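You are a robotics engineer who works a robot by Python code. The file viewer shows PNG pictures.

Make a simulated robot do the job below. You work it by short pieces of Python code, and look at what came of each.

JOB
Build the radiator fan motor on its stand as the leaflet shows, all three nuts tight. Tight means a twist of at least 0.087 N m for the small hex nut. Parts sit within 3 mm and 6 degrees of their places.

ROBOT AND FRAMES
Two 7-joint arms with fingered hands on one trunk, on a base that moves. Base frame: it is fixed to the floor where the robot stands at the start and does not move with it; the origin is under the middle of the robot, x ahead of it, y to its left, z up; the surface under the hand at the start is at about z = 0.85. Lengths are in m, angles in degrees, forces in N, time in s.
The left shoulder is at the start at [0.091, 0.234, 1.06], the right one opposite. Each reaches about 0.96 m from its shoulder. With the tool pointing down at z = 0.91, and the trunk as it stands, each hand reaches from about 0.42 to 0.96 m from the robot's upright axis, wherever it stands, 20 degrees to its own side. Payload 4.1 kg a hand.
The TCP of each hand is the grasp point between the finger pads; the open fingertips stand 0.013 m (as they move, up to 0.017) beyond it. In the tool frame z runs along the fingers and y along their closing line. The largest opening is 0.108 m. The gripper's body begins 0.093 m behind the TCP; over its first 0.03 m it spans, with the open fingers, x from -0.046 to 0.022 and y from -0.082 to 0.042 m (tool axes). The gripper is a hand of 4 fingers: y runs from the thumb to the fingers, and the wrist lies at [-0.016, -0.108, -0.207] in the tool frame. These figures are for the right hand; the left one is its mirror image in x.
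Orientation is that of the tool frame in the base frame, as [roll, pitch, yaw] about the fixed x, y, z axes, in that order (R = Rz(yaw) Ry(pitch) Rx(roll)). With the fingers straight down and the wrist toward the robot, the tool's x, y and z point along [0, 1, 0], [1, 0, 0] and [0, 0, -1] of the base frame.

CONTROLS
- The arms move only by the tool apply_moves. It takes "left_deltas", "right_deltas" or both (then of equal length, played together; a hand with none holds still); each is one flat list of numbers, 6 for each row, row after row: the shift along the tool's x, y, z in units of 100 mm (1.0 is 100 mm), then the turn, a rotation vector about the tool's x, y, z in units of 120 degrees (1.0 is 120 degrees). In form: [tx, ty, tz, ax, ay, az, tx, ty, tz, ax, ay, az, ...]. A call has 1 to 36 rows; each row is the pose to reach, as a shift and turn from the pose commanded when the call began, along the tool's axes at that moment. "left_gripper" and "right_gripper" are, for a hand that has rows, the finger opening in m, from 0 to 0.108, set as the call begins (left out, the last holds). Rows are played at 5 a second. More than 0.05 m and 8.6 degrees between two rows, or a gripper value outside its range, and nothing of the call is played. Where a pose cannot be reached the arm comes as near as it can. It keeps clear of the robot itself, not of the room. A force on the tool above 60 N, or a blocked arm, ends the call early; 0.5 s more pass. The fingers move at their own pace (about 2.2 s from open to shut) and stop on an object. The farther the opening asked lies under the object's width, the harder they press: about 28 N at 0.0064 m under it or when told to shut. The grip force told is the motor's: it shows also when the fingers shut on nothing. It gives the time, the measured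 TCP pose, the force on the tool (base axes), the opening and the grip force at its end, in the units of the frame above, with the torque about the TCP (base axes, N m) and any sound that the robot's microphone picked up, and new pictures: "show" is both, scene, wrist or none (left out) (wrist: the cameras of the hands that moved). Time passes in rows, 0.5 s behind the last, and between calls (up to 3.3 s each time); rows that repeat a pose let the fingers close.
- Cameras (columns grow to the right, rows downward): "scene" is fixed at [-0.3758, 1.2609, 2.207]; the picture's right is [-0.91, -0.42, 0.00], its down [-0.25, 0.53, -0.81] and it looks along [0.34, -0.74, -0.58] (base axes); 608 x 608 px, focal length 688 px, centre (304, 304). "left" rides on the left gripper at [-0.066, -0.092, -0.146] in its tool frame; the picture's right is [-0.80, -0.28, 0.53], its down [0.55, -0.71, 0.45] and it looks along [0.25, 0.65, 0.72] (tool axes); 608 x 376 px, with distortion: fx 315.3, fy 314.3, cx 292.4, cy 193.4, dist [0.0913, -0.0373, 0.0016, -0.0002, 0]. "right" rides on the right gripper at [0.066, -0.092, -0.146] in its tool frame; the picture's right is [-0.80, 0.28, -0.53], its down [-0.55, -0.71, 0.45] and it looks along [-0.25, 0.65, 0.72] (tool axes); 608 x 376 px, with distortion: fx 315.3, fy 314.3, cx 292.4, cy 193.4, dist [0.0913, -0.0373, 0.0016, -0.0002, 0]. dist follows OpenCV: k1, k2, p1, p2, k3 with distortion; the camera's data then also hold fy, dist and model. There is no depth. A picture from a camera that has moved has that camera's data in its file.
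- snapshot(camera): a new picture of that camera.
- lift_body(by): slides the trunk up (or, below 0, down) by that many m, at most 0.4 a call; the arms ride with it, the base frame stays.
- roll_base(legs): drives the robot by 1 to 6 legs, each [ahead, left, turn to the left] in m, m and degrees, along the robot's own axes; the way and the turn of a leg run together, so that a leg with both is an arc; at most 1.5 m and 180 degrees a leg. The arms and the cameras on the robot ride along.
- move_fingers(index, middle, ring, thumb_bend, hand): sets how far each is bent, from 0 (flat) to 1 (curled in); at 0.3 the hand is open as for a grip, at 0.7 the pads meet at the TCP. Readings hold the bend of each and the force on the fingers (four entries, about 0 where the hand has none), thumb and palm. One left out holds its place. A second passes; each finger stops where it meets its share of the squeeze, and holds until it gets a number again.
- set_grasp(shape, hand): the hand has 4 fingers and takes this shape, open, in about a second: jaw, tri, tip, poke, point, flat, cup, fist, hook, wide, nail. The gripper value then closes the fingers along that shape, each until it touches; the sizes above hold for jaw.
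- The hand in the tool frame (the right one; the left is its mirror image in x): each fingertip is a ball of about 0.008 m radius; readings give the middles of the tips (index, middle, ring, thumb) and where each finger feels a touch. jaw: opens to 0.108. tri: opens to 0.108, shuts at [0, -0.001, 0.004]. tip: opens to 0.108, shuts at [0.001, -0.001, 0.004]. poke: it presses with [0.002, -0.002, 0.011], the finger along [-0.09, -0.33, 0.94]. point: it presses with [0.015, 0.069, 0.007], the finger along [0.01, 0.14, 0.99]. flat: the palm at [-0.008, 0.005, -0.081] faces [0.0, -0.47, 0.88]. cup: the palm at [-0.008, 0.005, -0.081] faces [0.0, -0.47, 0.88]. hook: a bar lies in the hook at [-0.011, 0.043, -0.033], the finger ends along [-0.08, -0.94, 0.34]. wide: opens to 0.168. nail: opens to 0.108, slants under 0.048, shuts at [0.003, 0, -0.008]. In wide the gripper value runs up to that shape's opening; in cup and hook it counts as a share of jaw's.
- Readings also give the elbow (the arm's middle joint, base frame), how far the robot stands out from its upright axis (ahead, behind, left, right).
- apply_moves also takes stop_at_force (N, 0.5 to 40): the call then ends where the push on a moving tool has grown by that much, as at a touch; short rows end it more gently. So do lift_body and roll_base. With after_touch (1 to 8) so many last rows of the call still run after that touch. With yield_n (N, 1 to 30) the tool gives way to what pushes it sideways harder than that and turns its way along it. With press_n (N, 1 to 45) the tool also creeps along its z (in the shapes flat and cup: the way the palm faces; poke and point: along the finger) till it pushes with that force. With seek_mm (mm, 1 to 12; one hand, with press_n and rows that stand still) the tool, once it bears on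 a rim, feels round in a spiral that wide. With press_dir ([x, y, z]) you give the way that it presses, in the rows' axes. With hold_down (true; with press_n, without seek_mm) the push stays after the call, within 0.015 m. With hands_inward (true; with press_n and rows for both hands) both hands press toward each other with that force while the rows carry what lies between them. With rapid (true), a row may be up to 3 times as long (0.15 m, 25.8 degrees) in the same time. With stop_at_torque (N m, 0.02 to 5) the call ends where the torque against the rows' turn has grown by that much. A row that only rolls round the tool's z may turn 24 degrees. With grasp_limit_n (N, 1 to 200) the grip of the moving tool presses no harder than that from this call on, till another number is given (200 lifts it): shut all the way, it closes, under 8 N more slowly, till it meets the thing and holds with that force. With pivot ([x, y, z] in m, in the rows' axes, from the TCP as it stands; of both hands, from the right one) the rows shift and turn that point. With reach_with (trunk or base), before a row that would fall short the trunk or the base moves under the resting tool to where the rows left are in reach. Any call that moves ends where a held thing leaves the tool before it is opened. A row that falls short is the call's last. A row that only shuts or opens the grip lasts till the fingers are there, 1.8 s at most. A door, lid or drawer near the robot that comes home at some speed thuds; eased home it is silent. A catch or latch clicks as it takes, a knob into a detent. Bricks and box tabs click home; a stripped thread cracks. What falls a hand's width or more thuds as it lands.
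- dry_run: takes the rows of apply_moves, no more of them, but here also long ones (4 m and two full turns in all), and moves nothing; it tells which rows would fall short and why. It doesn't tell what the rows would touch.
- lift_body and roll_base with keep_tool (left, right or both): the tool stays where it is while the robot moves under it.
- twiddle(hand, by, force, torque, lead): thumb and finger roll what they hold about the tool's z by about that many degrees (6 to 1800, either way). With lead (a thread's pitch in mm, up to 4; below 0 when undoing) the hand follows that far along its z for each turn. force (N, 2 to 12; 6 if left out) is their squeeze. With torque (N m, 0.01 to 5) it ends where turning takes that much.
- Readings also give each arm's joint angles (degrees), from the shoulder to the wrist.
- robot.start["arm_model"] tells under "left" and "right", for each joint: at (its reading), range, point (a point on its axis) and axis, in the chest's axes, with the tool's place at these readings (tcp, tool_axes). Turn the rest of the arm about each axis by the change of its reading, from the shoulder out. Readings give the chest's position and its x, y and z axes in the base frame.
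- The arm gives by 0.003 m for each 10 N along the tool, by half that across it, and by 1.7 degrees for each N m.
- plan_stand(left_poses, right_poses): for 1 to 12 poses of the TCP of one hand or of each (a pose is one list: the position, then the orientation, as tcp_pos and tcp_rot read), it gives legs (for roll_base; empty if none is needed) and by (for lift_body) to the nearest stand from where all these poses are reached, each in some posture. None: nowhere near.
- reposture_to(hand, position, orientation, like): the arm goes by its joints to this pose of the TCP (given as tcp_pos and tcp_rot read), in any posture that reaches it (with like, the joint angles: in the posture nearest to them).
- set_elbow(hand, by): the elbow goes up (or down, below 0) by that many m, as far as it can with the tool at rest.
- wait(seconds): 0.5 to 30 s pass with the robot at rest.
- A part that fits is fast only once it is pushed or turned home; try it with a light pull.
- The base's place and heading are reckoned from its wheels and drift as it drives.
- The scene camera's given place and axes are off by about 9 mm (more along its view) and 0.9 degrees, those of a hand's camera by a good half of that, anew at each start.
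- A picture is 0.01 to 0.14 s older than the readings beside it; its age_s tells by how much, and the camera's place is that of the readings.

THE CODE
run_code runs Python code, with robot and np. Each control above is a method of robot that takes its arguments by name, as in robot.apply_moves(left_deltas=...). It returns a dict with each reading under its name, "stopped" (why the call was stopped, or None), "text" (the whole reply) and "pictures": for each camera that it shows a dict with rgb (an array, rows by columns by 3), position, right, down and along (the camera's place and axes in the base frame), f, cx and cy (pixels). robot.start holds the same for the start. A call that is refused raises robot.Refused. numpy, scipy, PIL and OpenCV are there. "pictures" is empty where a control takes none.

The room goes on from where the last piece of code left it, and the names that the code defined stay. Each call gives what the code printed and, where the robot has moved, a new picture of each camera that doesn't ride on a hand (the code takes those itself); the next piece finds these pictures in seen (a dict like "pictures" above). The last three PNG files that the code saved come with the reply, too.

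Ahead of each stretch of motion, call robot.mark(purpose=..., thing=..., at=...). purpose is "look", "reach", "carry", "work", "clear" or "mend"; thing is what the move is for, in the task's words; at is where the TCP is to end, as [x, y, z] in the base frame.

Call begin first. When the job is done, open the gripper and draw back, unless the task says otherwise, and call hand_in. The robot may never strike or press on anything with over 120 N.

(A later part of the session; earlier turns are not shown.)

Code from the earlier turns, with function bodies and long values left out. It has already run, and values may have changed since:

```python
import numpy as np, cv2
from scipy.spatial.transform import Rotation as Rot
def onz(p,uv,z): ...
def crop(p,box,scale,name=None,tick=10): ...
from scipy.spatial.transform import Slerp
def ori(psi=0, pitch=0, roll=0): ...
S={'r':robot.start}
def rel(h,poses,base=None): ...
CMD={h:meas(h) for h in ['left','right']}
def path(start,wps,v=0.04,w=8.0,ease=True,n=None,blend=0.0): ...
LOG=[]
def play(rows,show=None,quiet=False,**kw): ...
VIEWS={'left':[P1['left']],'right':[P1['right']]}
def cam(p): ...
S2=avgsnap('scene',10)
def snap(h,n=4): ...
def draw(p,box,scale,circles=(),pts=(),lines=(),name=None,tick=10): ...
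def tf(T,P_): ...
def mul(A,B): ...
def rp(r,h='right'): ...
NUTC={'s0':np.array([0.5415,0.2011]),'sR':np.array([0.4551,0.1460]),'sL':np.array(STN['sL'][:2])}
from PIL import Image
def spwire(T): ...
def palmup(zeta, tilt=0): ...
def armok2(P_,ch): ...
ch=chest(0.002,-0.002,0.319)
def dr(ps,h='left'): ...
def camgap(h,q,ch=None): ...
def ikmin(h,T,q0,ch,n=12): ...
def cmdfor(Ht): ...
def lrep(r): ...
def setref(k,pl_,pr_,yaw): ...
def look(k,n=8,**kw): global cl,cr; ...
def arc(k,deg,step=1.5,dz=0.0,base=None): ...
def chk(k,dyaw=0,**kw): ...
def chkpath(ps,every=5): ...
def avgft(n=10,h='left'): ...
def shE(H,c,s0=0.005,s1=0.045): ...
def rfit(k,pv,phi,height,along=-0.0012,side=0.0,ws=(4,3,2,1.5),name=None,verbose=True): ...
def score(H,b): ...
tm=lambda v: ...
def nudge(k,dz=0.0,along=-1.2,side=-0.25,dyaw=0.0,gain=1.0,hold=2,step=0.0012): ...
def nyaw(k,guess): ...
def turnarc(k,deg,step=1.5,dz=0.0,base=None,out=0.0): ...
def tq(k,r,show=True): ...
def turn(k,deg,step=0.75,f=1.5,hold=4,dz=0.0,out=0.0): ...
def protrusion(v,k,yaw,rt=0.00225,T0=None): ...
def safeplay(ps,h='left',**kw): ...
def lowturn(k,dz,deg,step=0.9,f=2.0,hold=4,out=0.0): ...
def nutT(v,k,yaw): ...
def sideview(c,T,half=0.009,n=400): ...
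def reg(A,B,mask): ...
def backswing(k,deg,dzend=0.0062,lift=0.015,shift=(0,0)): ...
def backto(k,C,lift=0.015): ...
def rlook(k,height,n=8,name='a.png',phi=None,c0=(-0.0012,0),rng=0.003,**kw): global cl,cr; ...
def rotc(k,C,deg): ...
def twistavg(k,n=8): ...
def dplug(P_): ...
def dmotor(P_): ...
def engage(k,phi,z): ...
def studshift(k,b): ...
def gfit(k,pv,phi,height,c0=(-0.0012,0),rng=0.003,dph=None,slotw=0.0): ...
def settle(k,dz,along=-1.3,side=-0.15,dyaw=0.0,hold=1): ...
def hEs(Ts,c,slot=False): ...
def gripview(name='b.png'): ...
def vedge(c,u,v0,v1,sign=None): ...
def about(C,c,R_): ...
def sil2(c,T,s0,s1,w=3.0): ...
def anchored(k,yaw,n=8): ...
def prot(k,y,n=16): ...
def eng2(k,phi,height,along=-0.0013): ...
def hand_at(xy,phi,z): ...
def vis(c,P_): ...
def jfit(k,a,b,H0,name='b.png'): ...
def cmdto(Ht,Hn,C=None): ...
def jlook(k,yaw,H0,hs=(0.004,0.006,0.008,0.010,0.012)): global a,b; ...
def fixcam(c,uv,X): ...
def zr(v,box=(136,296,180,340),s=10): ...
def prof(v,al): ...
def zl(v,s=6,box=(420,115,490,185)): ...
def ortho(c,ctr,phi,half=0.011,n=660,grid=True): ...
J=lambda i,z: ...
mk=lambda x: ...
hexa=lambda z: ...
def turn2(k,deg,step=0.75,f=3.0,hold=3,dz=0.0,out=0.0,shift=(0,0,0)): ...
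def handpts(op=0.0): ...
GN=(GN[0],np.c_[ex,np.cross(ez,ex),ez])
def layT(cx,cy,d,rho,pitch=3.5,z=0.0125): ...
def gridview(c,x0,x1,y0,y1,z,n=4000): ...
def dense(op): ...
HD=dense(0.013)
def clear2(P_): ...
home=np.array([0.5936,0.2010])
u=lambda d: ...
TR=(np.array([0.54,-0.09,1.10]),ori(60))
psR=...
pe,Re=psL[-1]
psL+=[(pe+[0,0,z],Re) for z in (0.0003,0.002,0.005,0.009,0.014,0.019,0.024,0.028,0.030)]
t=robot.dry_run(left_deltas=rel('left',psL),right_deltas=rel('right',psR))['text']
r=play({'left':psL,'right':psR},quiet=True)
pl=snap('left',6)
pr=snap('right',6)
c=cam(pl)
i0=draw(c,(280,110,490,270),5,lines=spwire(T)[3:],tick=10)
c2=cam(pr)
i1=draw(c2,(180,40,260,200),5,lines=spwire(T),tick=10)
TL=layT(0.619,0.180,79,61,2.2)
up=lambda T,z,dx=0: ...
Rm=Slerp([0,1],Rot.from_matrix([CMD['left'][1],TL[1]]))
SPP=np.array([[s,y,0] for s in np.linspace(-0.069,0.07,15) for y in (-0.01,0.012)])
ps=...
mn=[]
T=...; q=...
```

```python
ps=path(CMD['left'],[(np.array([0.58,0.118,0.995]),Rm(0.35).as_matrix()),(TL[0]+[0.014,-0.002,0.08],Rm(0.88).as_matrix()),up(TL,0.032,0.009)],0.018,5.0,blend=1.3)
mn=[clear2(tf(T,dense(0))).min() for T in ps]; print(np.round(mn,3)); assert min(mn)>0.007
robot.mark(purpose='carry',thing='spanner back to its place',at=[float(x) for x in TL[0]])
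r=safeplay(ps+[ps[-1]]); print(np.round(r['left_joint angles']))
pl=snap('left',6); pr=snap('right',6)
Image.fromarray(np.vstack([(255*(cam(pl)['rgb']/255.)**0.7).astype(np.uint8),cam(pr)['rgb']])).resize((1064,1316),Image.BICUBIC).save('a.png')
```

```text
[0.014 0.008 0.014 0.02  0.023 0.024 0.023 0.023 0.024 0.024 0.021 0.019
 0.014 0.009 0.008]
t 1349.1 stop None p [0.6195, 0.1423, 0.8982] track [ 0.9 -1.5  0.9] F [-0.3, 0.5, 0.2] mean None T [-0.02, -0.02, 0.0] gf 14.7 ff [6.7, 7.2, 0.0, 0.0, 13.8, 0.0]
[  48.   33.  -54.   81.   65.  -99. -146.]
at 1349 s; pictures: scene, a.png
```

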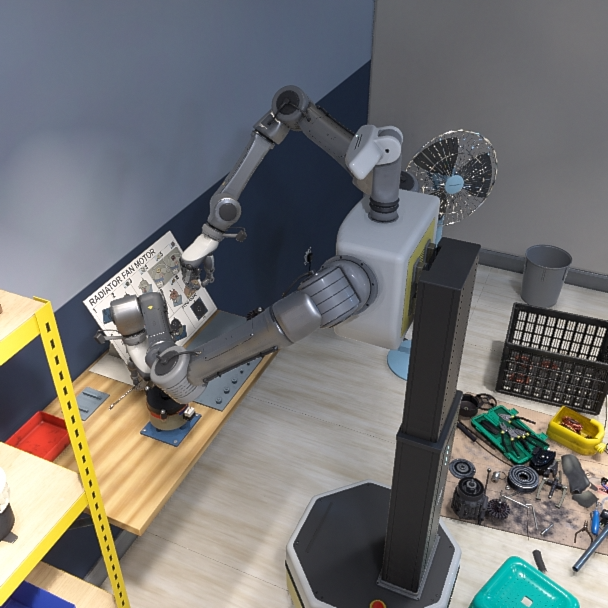

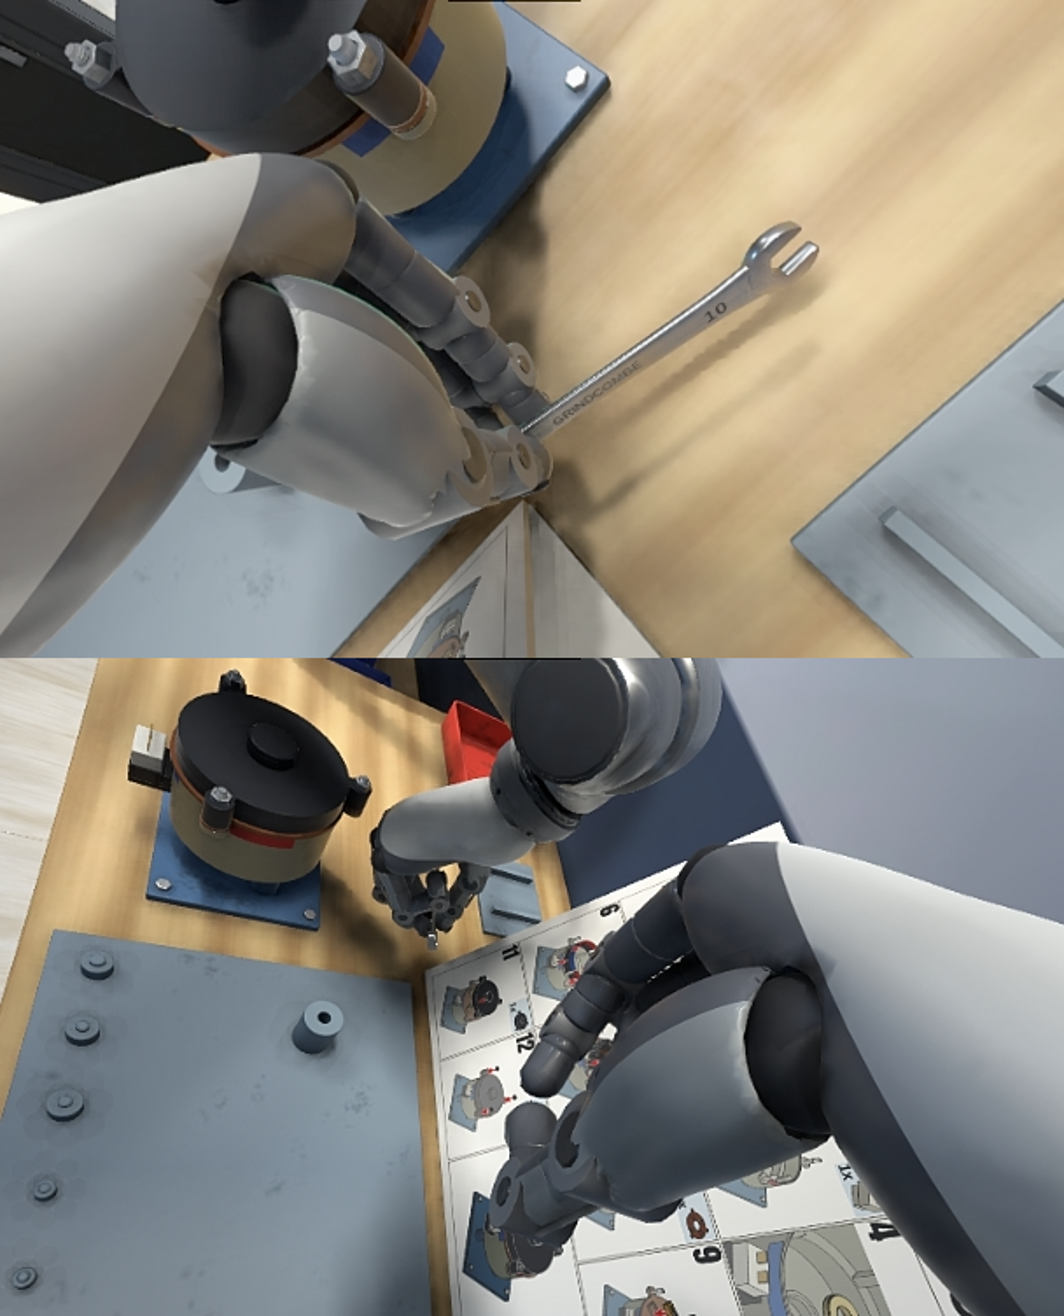

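```python
pr=snap('right',16); pl=snap('left',8)
c=cam(pl); c['rgb']=(255*(c['rgb']/255.)**0.8).astype(np.uint8); T=mul(c['T'],GN)
i0=draw(c,(400,110,490,200),7,lines=spwire(T)[3:],tick=10)
c2=cam(pr); c2['rgb']=(255*(c2['rgb']/255.)**0.55).astype(np.uint8)
ctrs=[np.r_[NUTC[k],0.9665] for k in NUTC]
i1=draw(c2,(180,50,300,176),5,pts=ctrs+list(tf(c['T'],np.array([[-0.023,0.044,-0.093],[0.048,0.044,-0.093],[-0.023,0.044,-0.07]]))),lines=spwire(T)[:3],tick=10)
i2=crop(c2,(232,140,262,170),10,None,5)
print(i0.shape,i1.shape,i2.shape)
pad=np.zeros((630,300,3),np.uint8); pad[:300]=i2[:300,:300]
Image.fromarray(np.hstack([i0[:630],i1[:630],pad])).save('a.png')
print(c2['position'], c2['position']-T[0])
```

```text
(630, 630, 3) (630, 600, 3) (300, 300, 3)
[ 0.43401578 -0.13832723  1.24409279] [-0.1945903  -0.3167299   0.34813085]
at 1349 s; pictures: a.png
```

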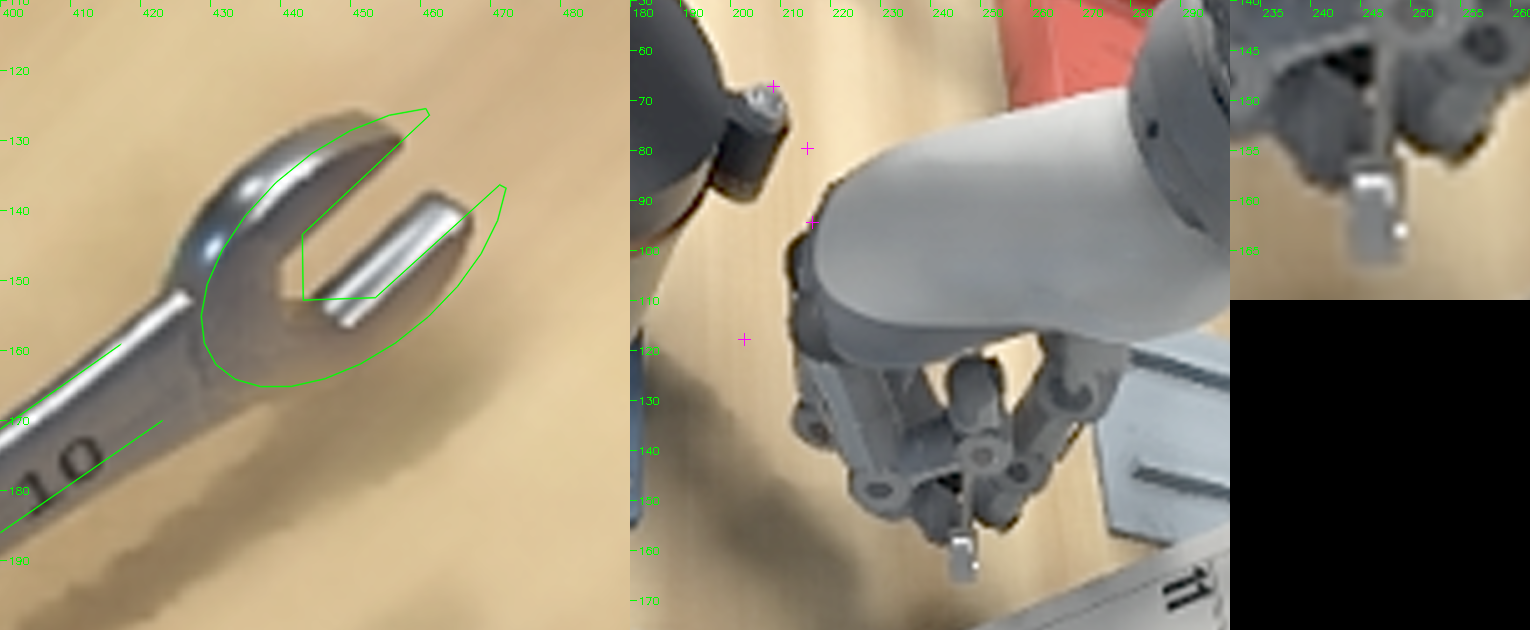

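```python
ex=np.array([-1,0.07,0.0]); ex/=np.linalg.norm(ex); ez=np.array([0,-1,0.0]); ez-=ex*(ez@ex); ez/=np.linalg.norm(ez); GN=(np.array([-0.0368,0.0006,0.0013]),np.c_[ex,np.cross(ez,ex),ez])
TL=layT(0.6225,0.1805,79,57,3.3,z=0.0127); print(TL[0],Rot.from_matrix(TL[1]).as_euler('xyz',degrees=True),clear2(tf(TL,HD)))
tips=np.array(S['r']['left_fingertips']); print((tf(TL,tips)[:,2]-0.851-0.008).round(4))
ps=path(CMD['left'],[(TL[0]+[0.002,0,0.012],TL[1]),up(TL,0.005)],0.0045,2.2,blend=0.8)
ps+=[up(TL,z) for z in (0.0037,0.0025,0.0012,0.0,-0.001,-0.001)]
print(len(ps),np.round([clear2(tf(T,dense(0))).min() for T in ps],3))
robot.mark(purpose='carry',thing='spanner back to its place',at=[float(x) for x in TL[0]])
r=safeplay(ps,stop_at_force=2.5)
pl=snap('left',6); pr=snap('right',12)
c2=cam(pr); c2['rgb']=(255*(c2['rgb']/255.)**0.55).astype(np.uint8)
Image.fromarray(np.hstack([cv2.resize((255*(cam(pl)['rgb']/255.)**0.7).astype(np.uint8),(1019,630),interpolation=cv2.INTER_CUBIC),crop(c2,(170,60,290,186),5,None,10)[:630]])).save('a.png')
```

```text
[0.61318137 0.14493447 0.86583226] [-146.87060094   -1.11475434 -104.35800635] [0.00142698 0.00303944 0.05674741 0.01181322]
[-0.0003  0.0011  0.0696  0.0092]
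14 [0.007 0.005 0.004 0.003 0.003 0.003 0.002 0.001 0.001 0.001 0.001 0.001
 0.001 0.001]
t 1352.4 stop None p [0.6129, 0.1451, 0.8664] track [-0.3  0.2  1.6] F [0.1, 0.0, -0.5] mean None T [0.03, 0.01, 0.07] gf 13.3 ff [6.4, 6.8, 0.0, 0.0, 12.9, 0.0]
at 1352 s; pictures: scene, a.png
```

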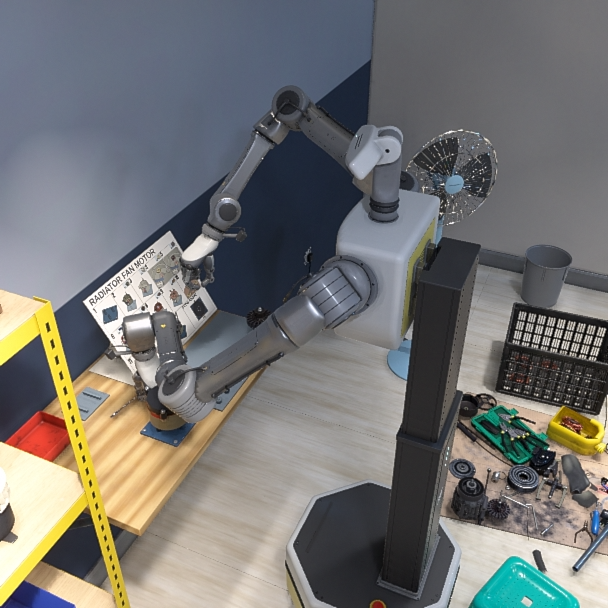

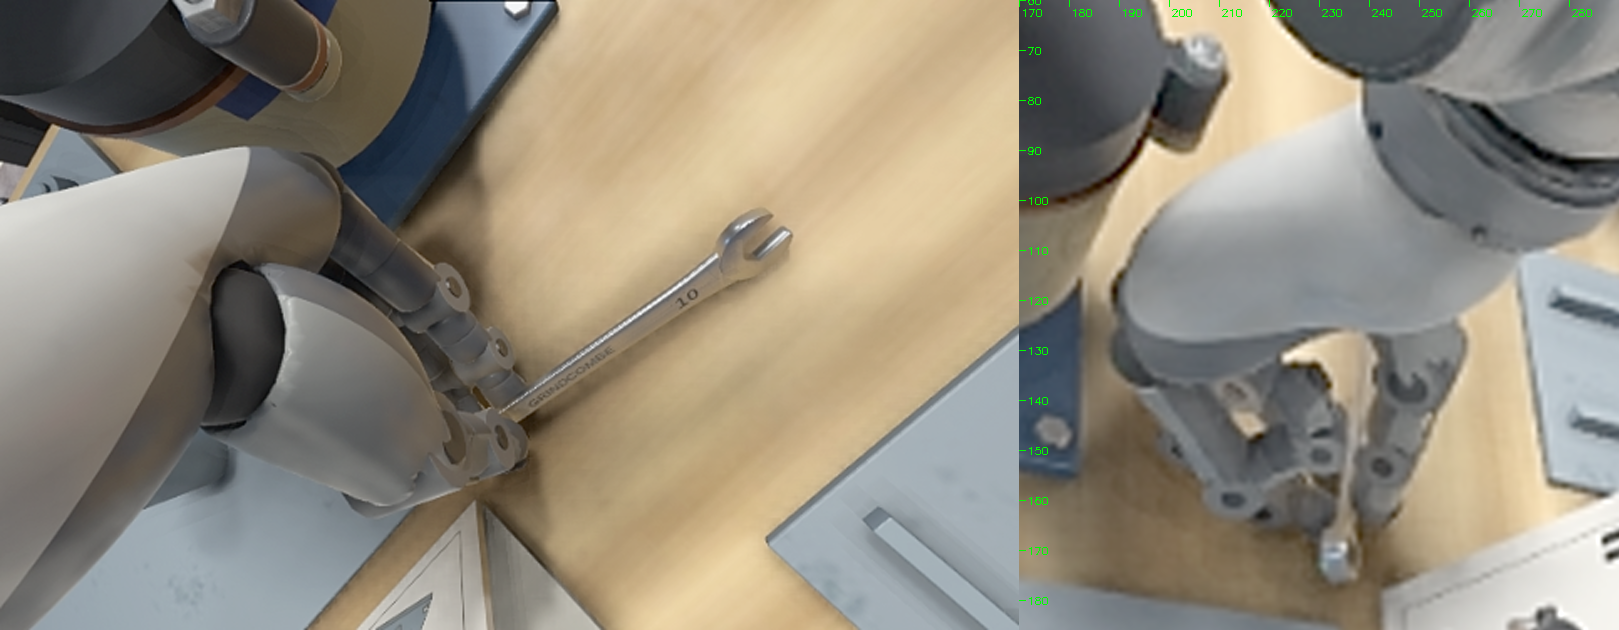

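```python
p0,R0_=CMD['left']
ps=[(p0+[0,0,z],R0_) for z in (0.003,0.006,0.008,0.0095,0.010,0.010)]
robot.mark(purpose='clear',thing='let go of the spanner at its place',at=[float(x) for x in ps[-1][0]])
r=safeplay(ps,left_gripper=0.036); print(r['left_opening'],r['left_touch'])
pl=snap('left',6); pr=snap('right',12)
c2=cam(pr); c2['rgb']=(255*(c2['rgb']/255.)**0.55).astype(np.uint8)
Image.fromarray(np.hstack([cv2.resize((255*(cam(pl)['rgb']/255.)**0.7).astype(np.uint8),(1019,630),interpolation=cv2.INTER_CUBIC),crop(c2,(170,60,290,186),5,None,10)[:630]])).save('a.png')
```

```text
t 1354.1 stop None p [0.6142, 0.1438, 0.8754] track [ 1.  -1.1  0.6] F [0.0, 0.5, 0.3] mean None T [0.03, 0.01, 0.01] gf 0.1 ff [0.4, 0.1, 0.0, 0.0, 0.0, 0.0]
0.035 [[-0.0041, 0.027, 0.0133], None, None, None]
at 1354 s; pictures: scene, a.png
```

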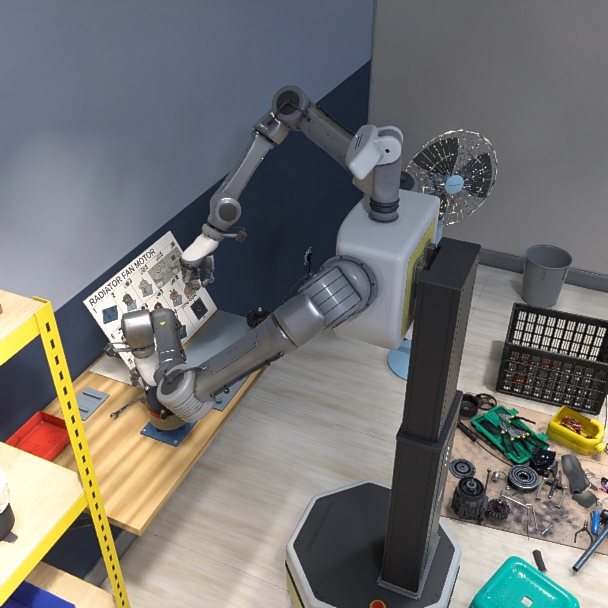

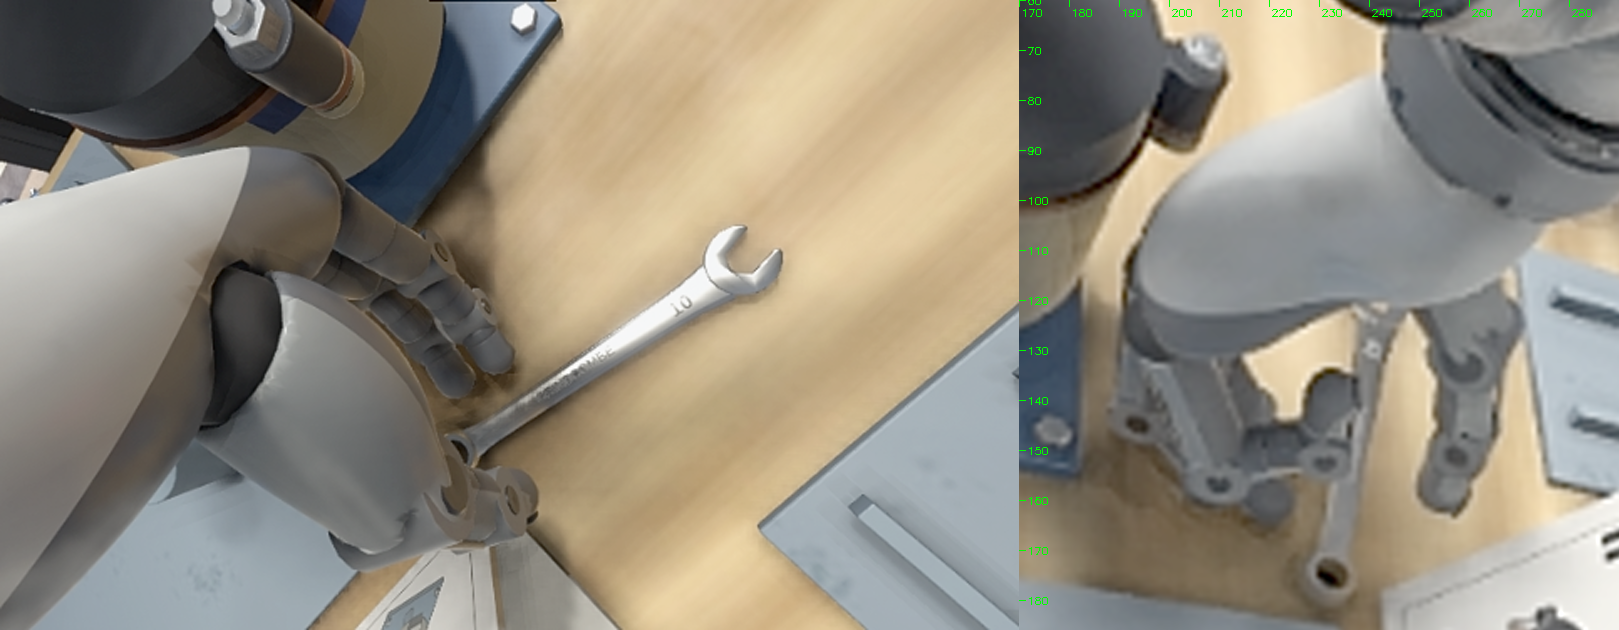

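```python
cL=cam(pl); cR=cam(pr)
J_=onz(cL,np.array([[444.5,156.3]]),0.854)[0]; Rg=onz(cL,np.array([[272.5,267.5]]),0.855)[0]; Rg2=onz(cR,np.array([[232.2,175.0]]),0.856)[0]
print('jaw',J_.round(4),'ring',Rg.round(4),Rg2.round(4))
d=np.degrees(np.arctan2(*(J_-Rg)[[1,0]])); c=(J_+Rg)[:2]/2
print('dir',d,'centre',c,'err centre %.1f jaw %.1f ring %.1f'%(np.linalg.norm(c-home)*1000,np.linalg.norm(J_[:2]-home-0.062*u(71))*1000,np.linalg.norm(Rg[:2]-home+0.0612*u(71))*1000))
# first scene picture against the present one
s0=robot.start['pictures']['scene']; s1=seen['scene']
Image.fromarray(np.hstack([crop(s0,(60,340,240,480),4,None,20),crop(s1,(60,340,240,480),4,None,20)])).save('a.png')
```

```text
jaw [0.6388 0.2373 0.854 ] ring [0.61   0.1204 0.855 ] [0.6124 0.1176 0.856 ]
dir 76.16975575933274 centre [0.62442716 0.17883732] err centre 38.0 jaw 33.5 ring 42.9
at 1354 s; pictures: a.png
```

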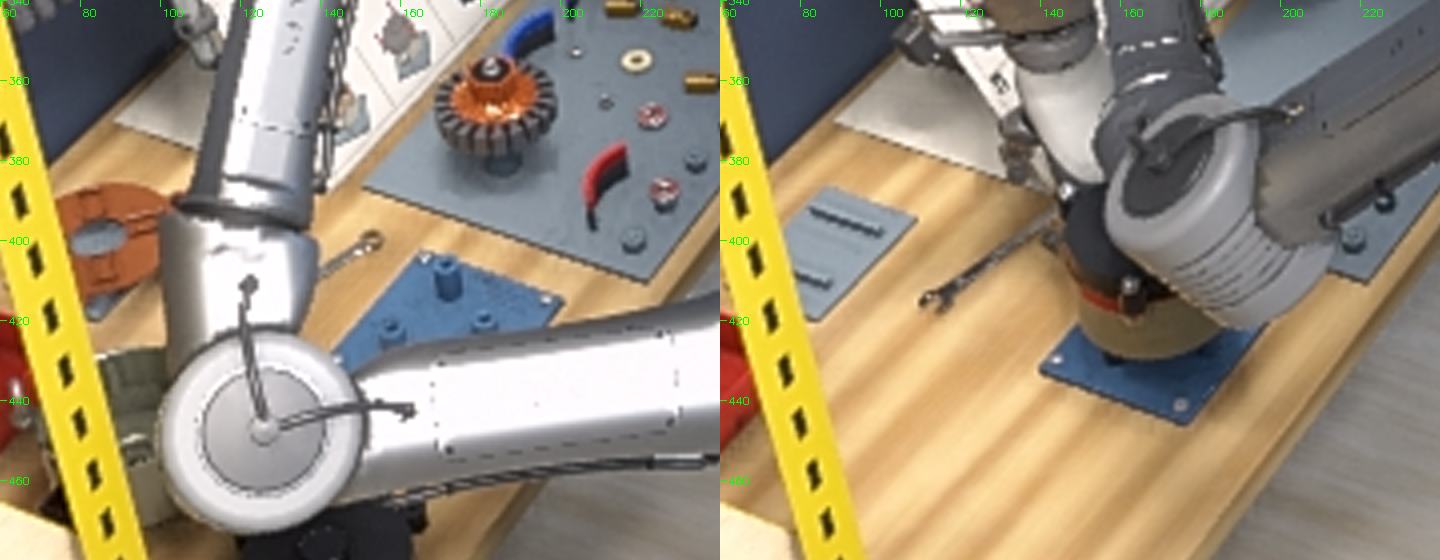

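```python
sc=robot.snapshot(camera='scene'); sc=sc['pictures']['scene'] if 'pictures' in sc else sc
Image.fromarray(np.hstack([crop(s0,(100,380,170,430),10,None,5),crop(sc,(100,380,170,430),10,None,5)])).save('a.png')
print(onz(s0,np.array([[152.5,400.3]]),0.855), onz(s0,np.array([[112.5,415.0]]),0.854))
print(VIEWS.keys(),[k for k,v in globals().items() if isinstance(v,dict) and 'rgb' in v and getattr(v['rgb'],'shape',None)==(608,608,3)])
print(sum(1 for r_ in LOG if r_.get('pictures') and 'scene' in r_['pictures']))
```

```text
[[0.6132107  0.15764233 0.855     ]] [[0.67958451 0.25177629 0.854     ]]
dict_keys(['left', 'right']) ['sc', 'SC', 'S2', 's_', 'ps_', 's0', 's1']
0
at 1354 s; pictures: a.png
```

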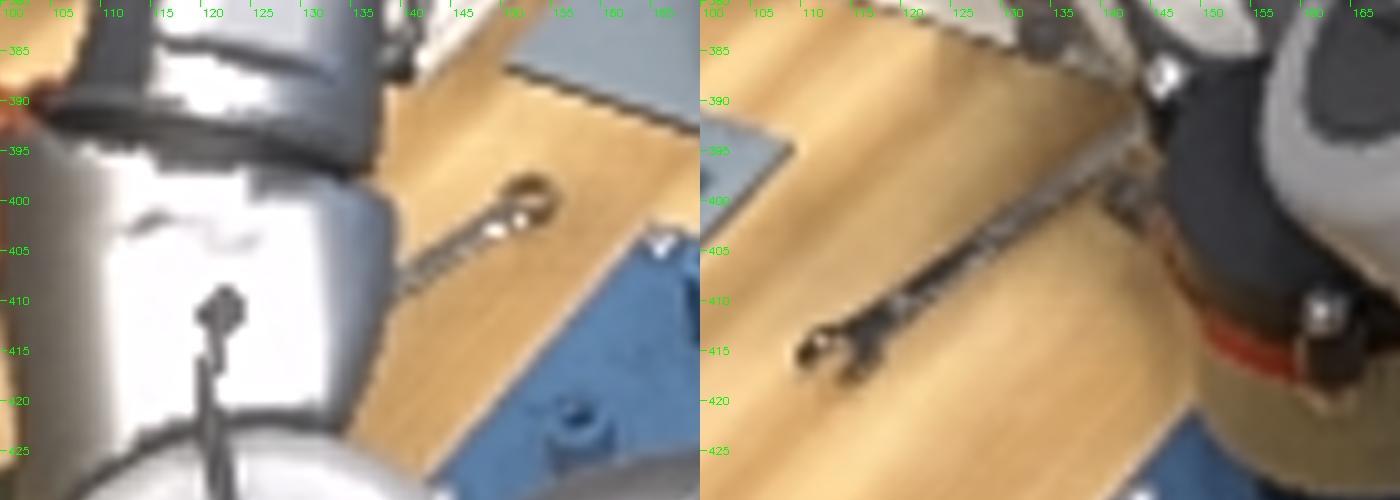

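```python
a0=onz(s0,np.array([[152.8,399.8]]),0.855)[0]-onz(s0,np.array([[150.3,386.6]]),0.8565)[0]; print('then',a0.round(4))
c2=cam(snap('right',16)); c2['rgb']=(255*(c2['rgb']/255.)**0.6).astype(np.uint8)
crop(c2,(205,160,255,200),14,'a.png',5)
print(onz(s0,np.array([[152.8,399.8],[140,408.3]]),0.854), onz(s0,np.array([[118.5,411.5],[140,397.0]]),0.854))
for nm in ('SC','S2','s_','ps_'):
    print(nm, globals()[nm].get('age_s'))
Image.fromarray(np.hstack([crop(globals()[nm],(100,380,170,440),5,None,10) for nm in ('SC','S2','s_','ps_')])).save('b.png')
```

```text
then [-0.0375  0.0411 -0.0015]
[[0.61436392 0.15478499 0.854     ]
 [0.62670128 0.19812394 0.854     ]] [[0.67308215 0.23373286 0.854     ]
 [0.65394323 0.16073275 0.854     ]]
SC 0.051
S2 0.042
s_ 0.042
ps_ 0.031
at 1354 s; pictures: a.png, b.png
```

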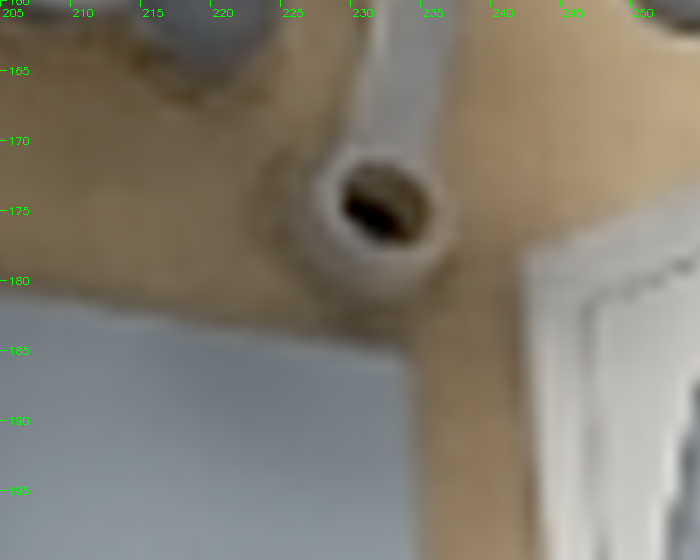

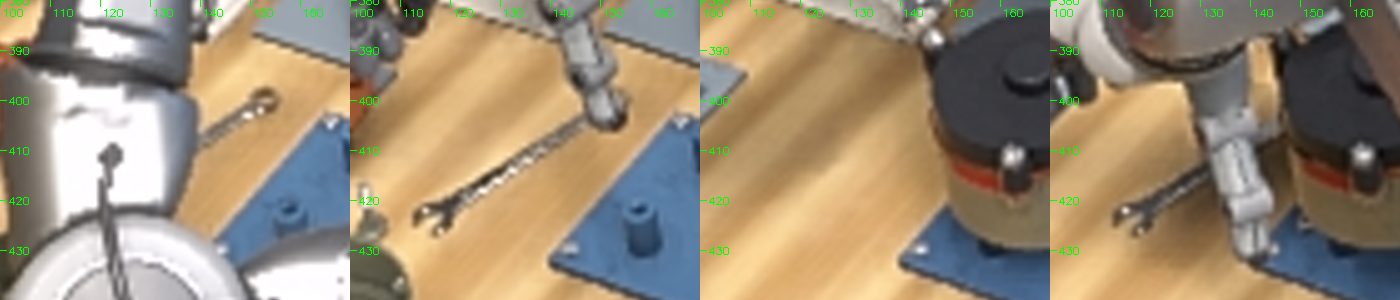

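```python
a1=onz(c2,np.array([[232.4,174.4]]),0.8573)[0]-onz(c2,np.array([[234.5,185.0]]),0.8565)[0]; print('ring now',a1.round(4),'shift %.1f mm'%(np.linalg.norm((a1-a0)[:2])*1000))
g=lambda p,box:p['rgb'][box[1]:box[3],box[0]:box[2]].astype(np.float32).mean(2)
A=g(S2,(110,417,124,430)); res=cv2.matchTemplate(cv2.resize(g(sc,(100,402,130,430)),None,fx=8,fy=8,interpolation=cv2.INTER_CUBIC),cv2.resize(A,None,fx=8,fy=8,interpolation=cv2.INTER_CUBIC),cv2.TM_CCOEFF_NORMED)
_,mx,_,loc=cv2.minMaxLoc(res); dpx=np.array(loc)/8+[100,402]-np.array([110,417]); print(mx,dpx)
j0=np.array([[116.0,424.0]]); dj=onz(s0,j0+dpx,0.854)[0]-onz(s0,j0,0.854)[0]; print('jaw shift',dj.round(4),'%.1f mm'%(np.linalg.norm(dj)*1000))
print('centre shift %.1f mm'%(np.linalg.norm((dj+a1-a0)[:2])*500))
```

```text
ring now [-0.0025  0.018   0.0008] shift 42.0 mm
0.7986733913421631 [-2.875 -8.125]
jaw shift [ 0.0264 -0.0217  0.    ] 34.2 mm
centre shift 38.0 mm
at 1354 s; pictures: none, as the robot has not moved
```

```python
p0,R0_=CMD['left']; HO=dense(0.0165)
Rend=palmup(-20,30)
sl=Slerp([0,1],Rot.from_matrix([R0_,Rend]))
ps1=path(CMD['left'],[(p0+[0.010,-0.001,0.018],R0_),(p0+[0.018,0.0,0.07],R0_),(p0+[0.016,0.012,0.125],sl(0.25).as_matrix()),(np.array([0.60,0.20,1.06]),sl(0.6).as_matrix())],0.022,6,blend=0.8)
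q=np.array(S['r']['left_joint angles'],float)
for T in ps1:
    q,m,P_=ikmin('left',T,q,ch); print(T[0].round(3),clear2(tf(T,HO)).round(3),q.round(),int(m))
print(clear2(tf(CMD['left'],HO)).round(3),dr(ps1))
ps2=path(ps1[-1],[(np.array([0.50,0.30,1.13]),Rend)],0.03,6)
for T in ps2:
    q,m,P_=ikmin('left',T,q,ch); print(T[0].round(3),clear2(tf(T,dense(0.054))).round(3),q.round(),int(m),P_[3].round(2),'arm %.3f'%armok2(P_,ch),'cam %.3f'%camgap('left',q,ch))
print(dr(ps1+ps2))
```

```text
[0.619 0.144 0.885] [0.007 0.003 0.062 0.011] [  43.   35.  -54.   87.   59.  -90. -144.] 24
[0.625 0.144 0.905] [0.013 0.004 0.068 0.011] [  44.   36.  -53.   88.   60.  -92. -144.] 23
[0.628 0.145 0.925] [0.024 0.01  0.073 0.014] [  46.   37.  -52.   89.   61.  -94. -143.] 21
[0.63  0.146 0.946] [0.033 0.018 0.08  0.02 ] [  47.   38.  -51.   91.   63.  -96. -143.] 19
[0.63  0.15  0.966] [0.04  0.025 0.086 0.029] [  46.   40.  -49.   95.   62.  -96. -142.] 19
[0.629 0.154 0.987] [0.05  0.035 0.09  0.04 ] [  46.   42.  -48.   99.   62.  -96. -141.] 19
[0.626 0.162 1.005] [0.058 0.044 0.092 0.054] [  45.   44.  -46.  103.   62.  -95. -141.] 19
[0.619 0.172 1.021] [0.065 0.053 0.094 0.072] [  43.   47.  -45.  107.   61.  -95. -140.] 20
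[0.611 0.184 1.037] [0.074 0.063 0.099 0.09 ] [  41.   50.  -43.  112.   61.  -94. -140.] 21
[0.603 0.195 1.053] [0.084 0.072 0.106 0.109] [  40.   53.  -41.  115.   61.  -93. -140.] 22
[0.6  0.2  1.06] [0.088 0.076 0.109 0.117] [  39.   54.  -40.  117.   61.  -92. -141.] 22
[0.001 0.003 0.057 0.012] every row is in reach
[0.591 0.209 1.066] [0.055 0.046 0.095 0.12 ] [  37.   56.  -39.  120.   61.  -92. -141.] 23 [0.25 0.45 1.21] arm 0.128 cam 0.097
[0.574 0.226 1.078] [0.064 0.058 0.104 0.147] [  34.   60.  -36.  124.   62.  -90. -141.] 20 [0.23 0.47 1.22] arm 0.131 cam 0.098
[0.558 0.242 1.09 ] [0.074 0.073 0.118 0.175] [  30.   64.  -33.  128.   62.  -88. -141.] 16 [0.2  0.49 1.23] arm 0.132 cam 0.099
[0.541 0.259 1.101] [0.085 0.092 0.132 0.203] [  26.   68.  -29.  131.   63.  -85. -142.] 12 [0.18 0.5  1.25] arm 0.136 cam 0.100
[0.524 0.276 1.113] [0.097 0.113 0.147 0.231] [  22.   72.  -25.  134.   64.  -82. -143.] 9 [0.15 0.52 1.26] arm 0.138 cam 0.101
[0.508 0.292 1.125] [0.111 0.136 0.164 0.258] [  16.   76.  -20.  137.   65.  -78. -144.] 7 [0.12 0.53 1.28] arm 0.143 cam 0.102
[0.5  0.3  1.13] [0.118 0.146 0.172 0.271] [  13.   79.  -18.  138.   66.  -76. -145.] 6 [0.11 0.54 1.29] arm 0.144 cam 0.103
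every row is in reach
at 1354 s; pictures: scene
```

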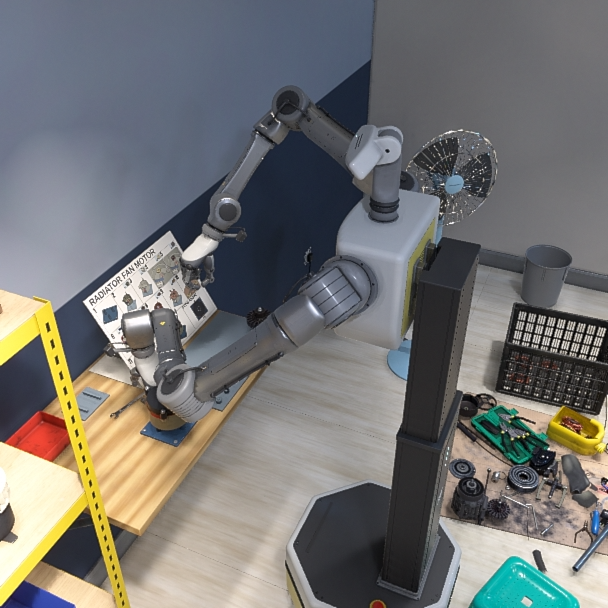

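```python
ps1=path(CMD['left'],[(p0+[0.011,-0.002,0.018],R0_),(p0+[0.019,-0.001,0.07],R0_),(p0+[0.016,0.012,0.125],sl(0.25).as_matrix()),(np.array([0.61,0.185,1.04]),sl(0.5).as_matrix())],0.02,6,blend=0.6)
robot.mark(purpose='clear',thing='hand away from the spanner and the motor',at=[0.61,0.185,1.04])
r=safeplay(ps1)
pl=snap('left',8); pr=snap('right',16)
c1=(255*(cam(pl)['rgb']/255.)**0.7).astype(np.uint8); c2=cam(pr); c2['rgb']=(255*(c2['rgb']/255.)**0.6).astype(np.uint8)
Image.fromarray(cv2.resize(c1,(1216,752),interpolation=cv2.INTER_CUBIC)).save('a.png')
crop(c2,(50,0,290,200),5,'b.png',0);
```

```text
t 1356.8 stop None p [0.6114, 0.1842, 1.0404] track [ 1.4 -0.8  0.4] F [0.7, 0.5, 0.7] mean None T [0.01, 0.04, 0.0] gf 0.0 ff [0.0, 0.1, 0.1, 0.0, 0.0, 0.0]
at 1357 s; pictures: scene, a.png, b.png
```

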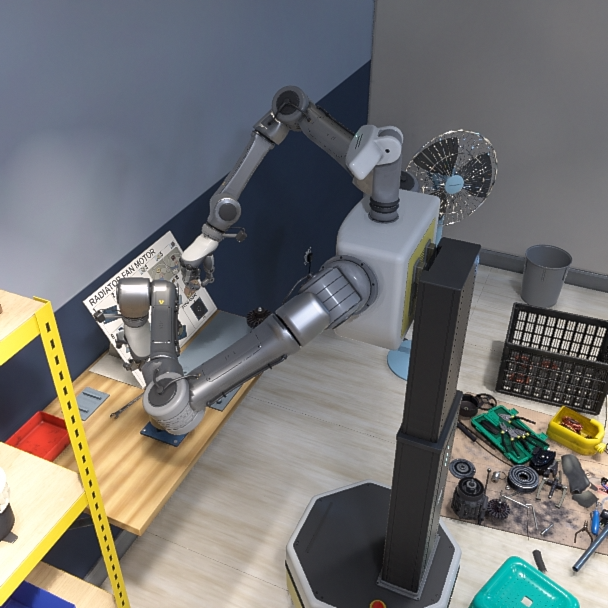

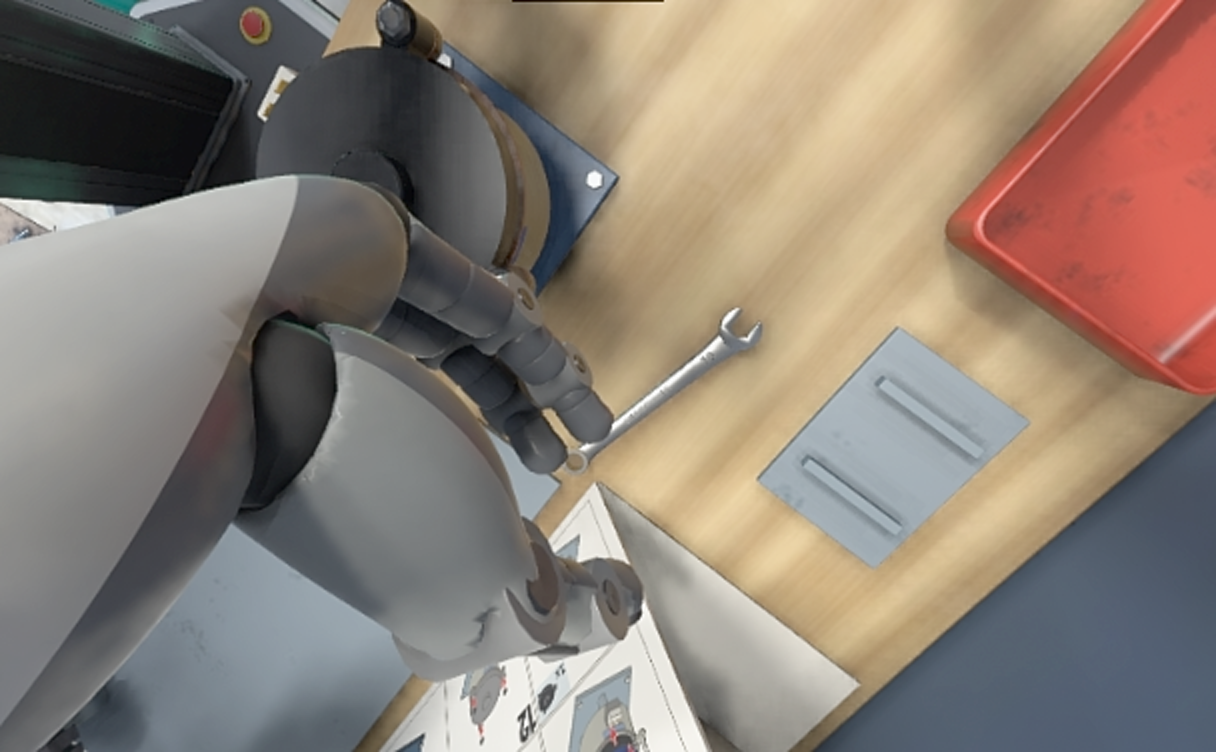

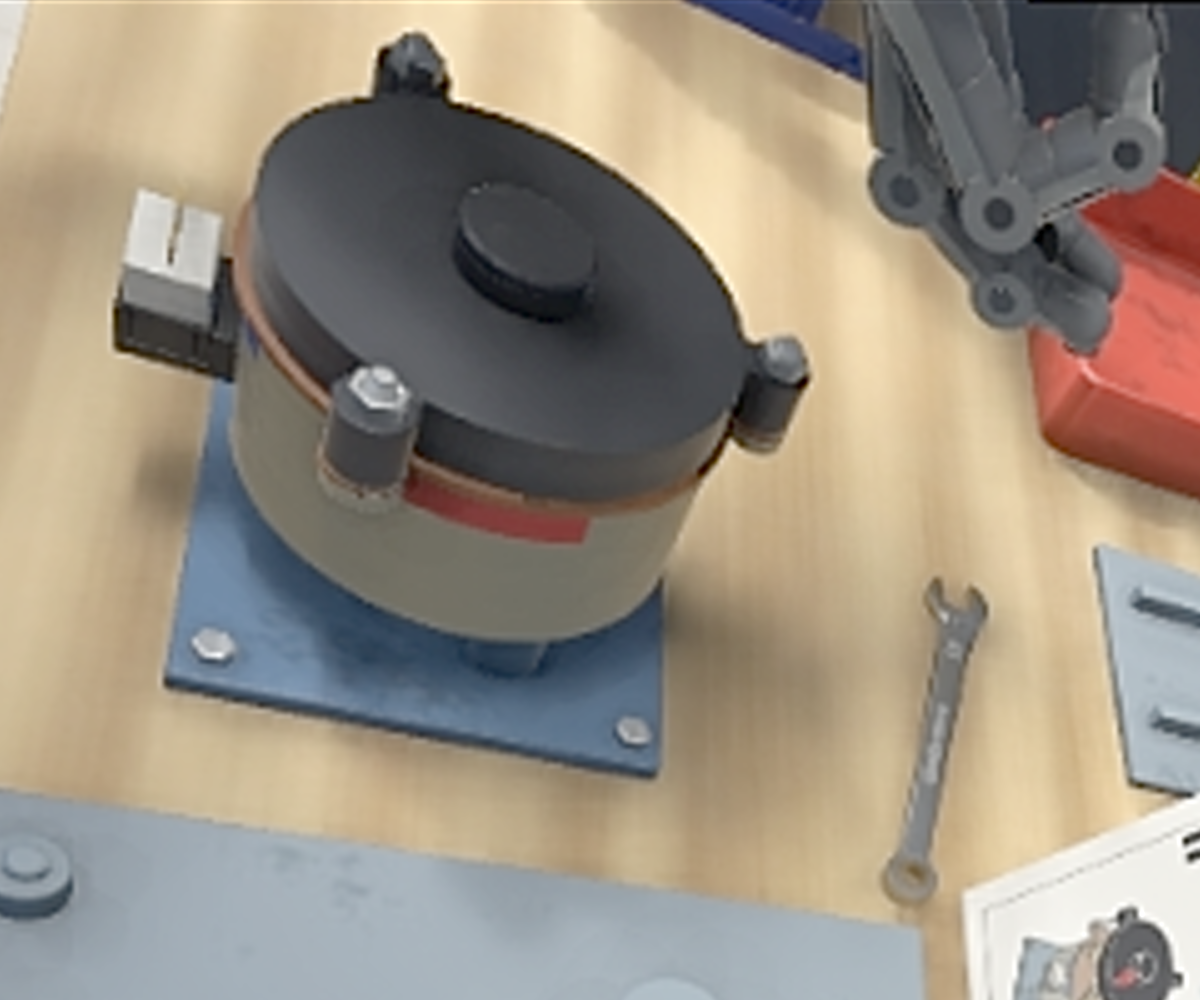

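```python
psL=path(CMD['left'],[(np.array([0.535,0.275,1.13]),Rend)],0.025,6,n=8)
psR=path(CMD['right'],[(np.array([0.50,-0.16,1.14]),ori(55))],0.025,6,n=8)
t=robot.dry_run(left_deltas=rel('left',psL),right_deltas=rel('right',psR))['text']; print(t); assert t.startswith('every row')
robot.mark(purpose='clear',thing='both hands away from the finished motor',at=[0.535,0.275,1.13])
r=play({'left':psL,'right':psR},quiet=True,left_gripper=0.09,right_gripper=0.08); lrep(r); rp(r); print(r['left_opening'],r['right_opening'])
pl=snap('left',8); pr=snap('right',12)
Image.fromarray(np.vstack([(255*(cam(pl)['rgb']/255.)**0.7).astype(np.uint8),cam(pr)['rgb']])).resize((1064,1316),Image.BICUBIC).save('a.png')
sc=robot.snapshot(camera='scene'); sc=sc['pictures']['scene'] if 'pictures' in sc else sc
Image.fromarray(np.hstack([s0['rgb'],sc['rgb']])).save('b.png')
```

```text
every row is in reach
left fingertips at the last pose, as now bent (base frame): [[0.532, 0.286, 1.107], [0.525, 0.269, 1.107], [0.483, 0.266, 1.168], [0.552, 0.267, 1.152]]
right fingertips at the last pose, as now bent (base frame): [[0.503, -0.151, 1.146], [0.505, -0.17, 1.19], [0.518, -0.183, 1.199], [0.492, -0.169, 1.148]]
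t 1358.9 stop None p [0.538, 0.2748, 1.1329] track [ 3.  -0.2  2.9] F [0.6, 0.2, 0.1] mean None T [0.0, -0.01, 0.03] gf 0.0 ff [0.1, 0.0, 0.0, 0.1, 0.1, 0.0]
t 1358.9 stop None p [ 0.5003 -0.1606  1.1386] psi 55.1 F [0.8, -0.9, 0.3] T [0.0, 0.0, -0.01] open 0.0823 gf 0.0 ff [0.1, 0.0, 0.0, 0.0, 0.0, 0.0] 
   touch None tips [[0.0, 0.0482, 0.0041], [-0.0046, -0.0481, 0.0026]] gap 96.3
0.0926 0.0823
at 1359 s; pictures: scene, a.png, b.png
```

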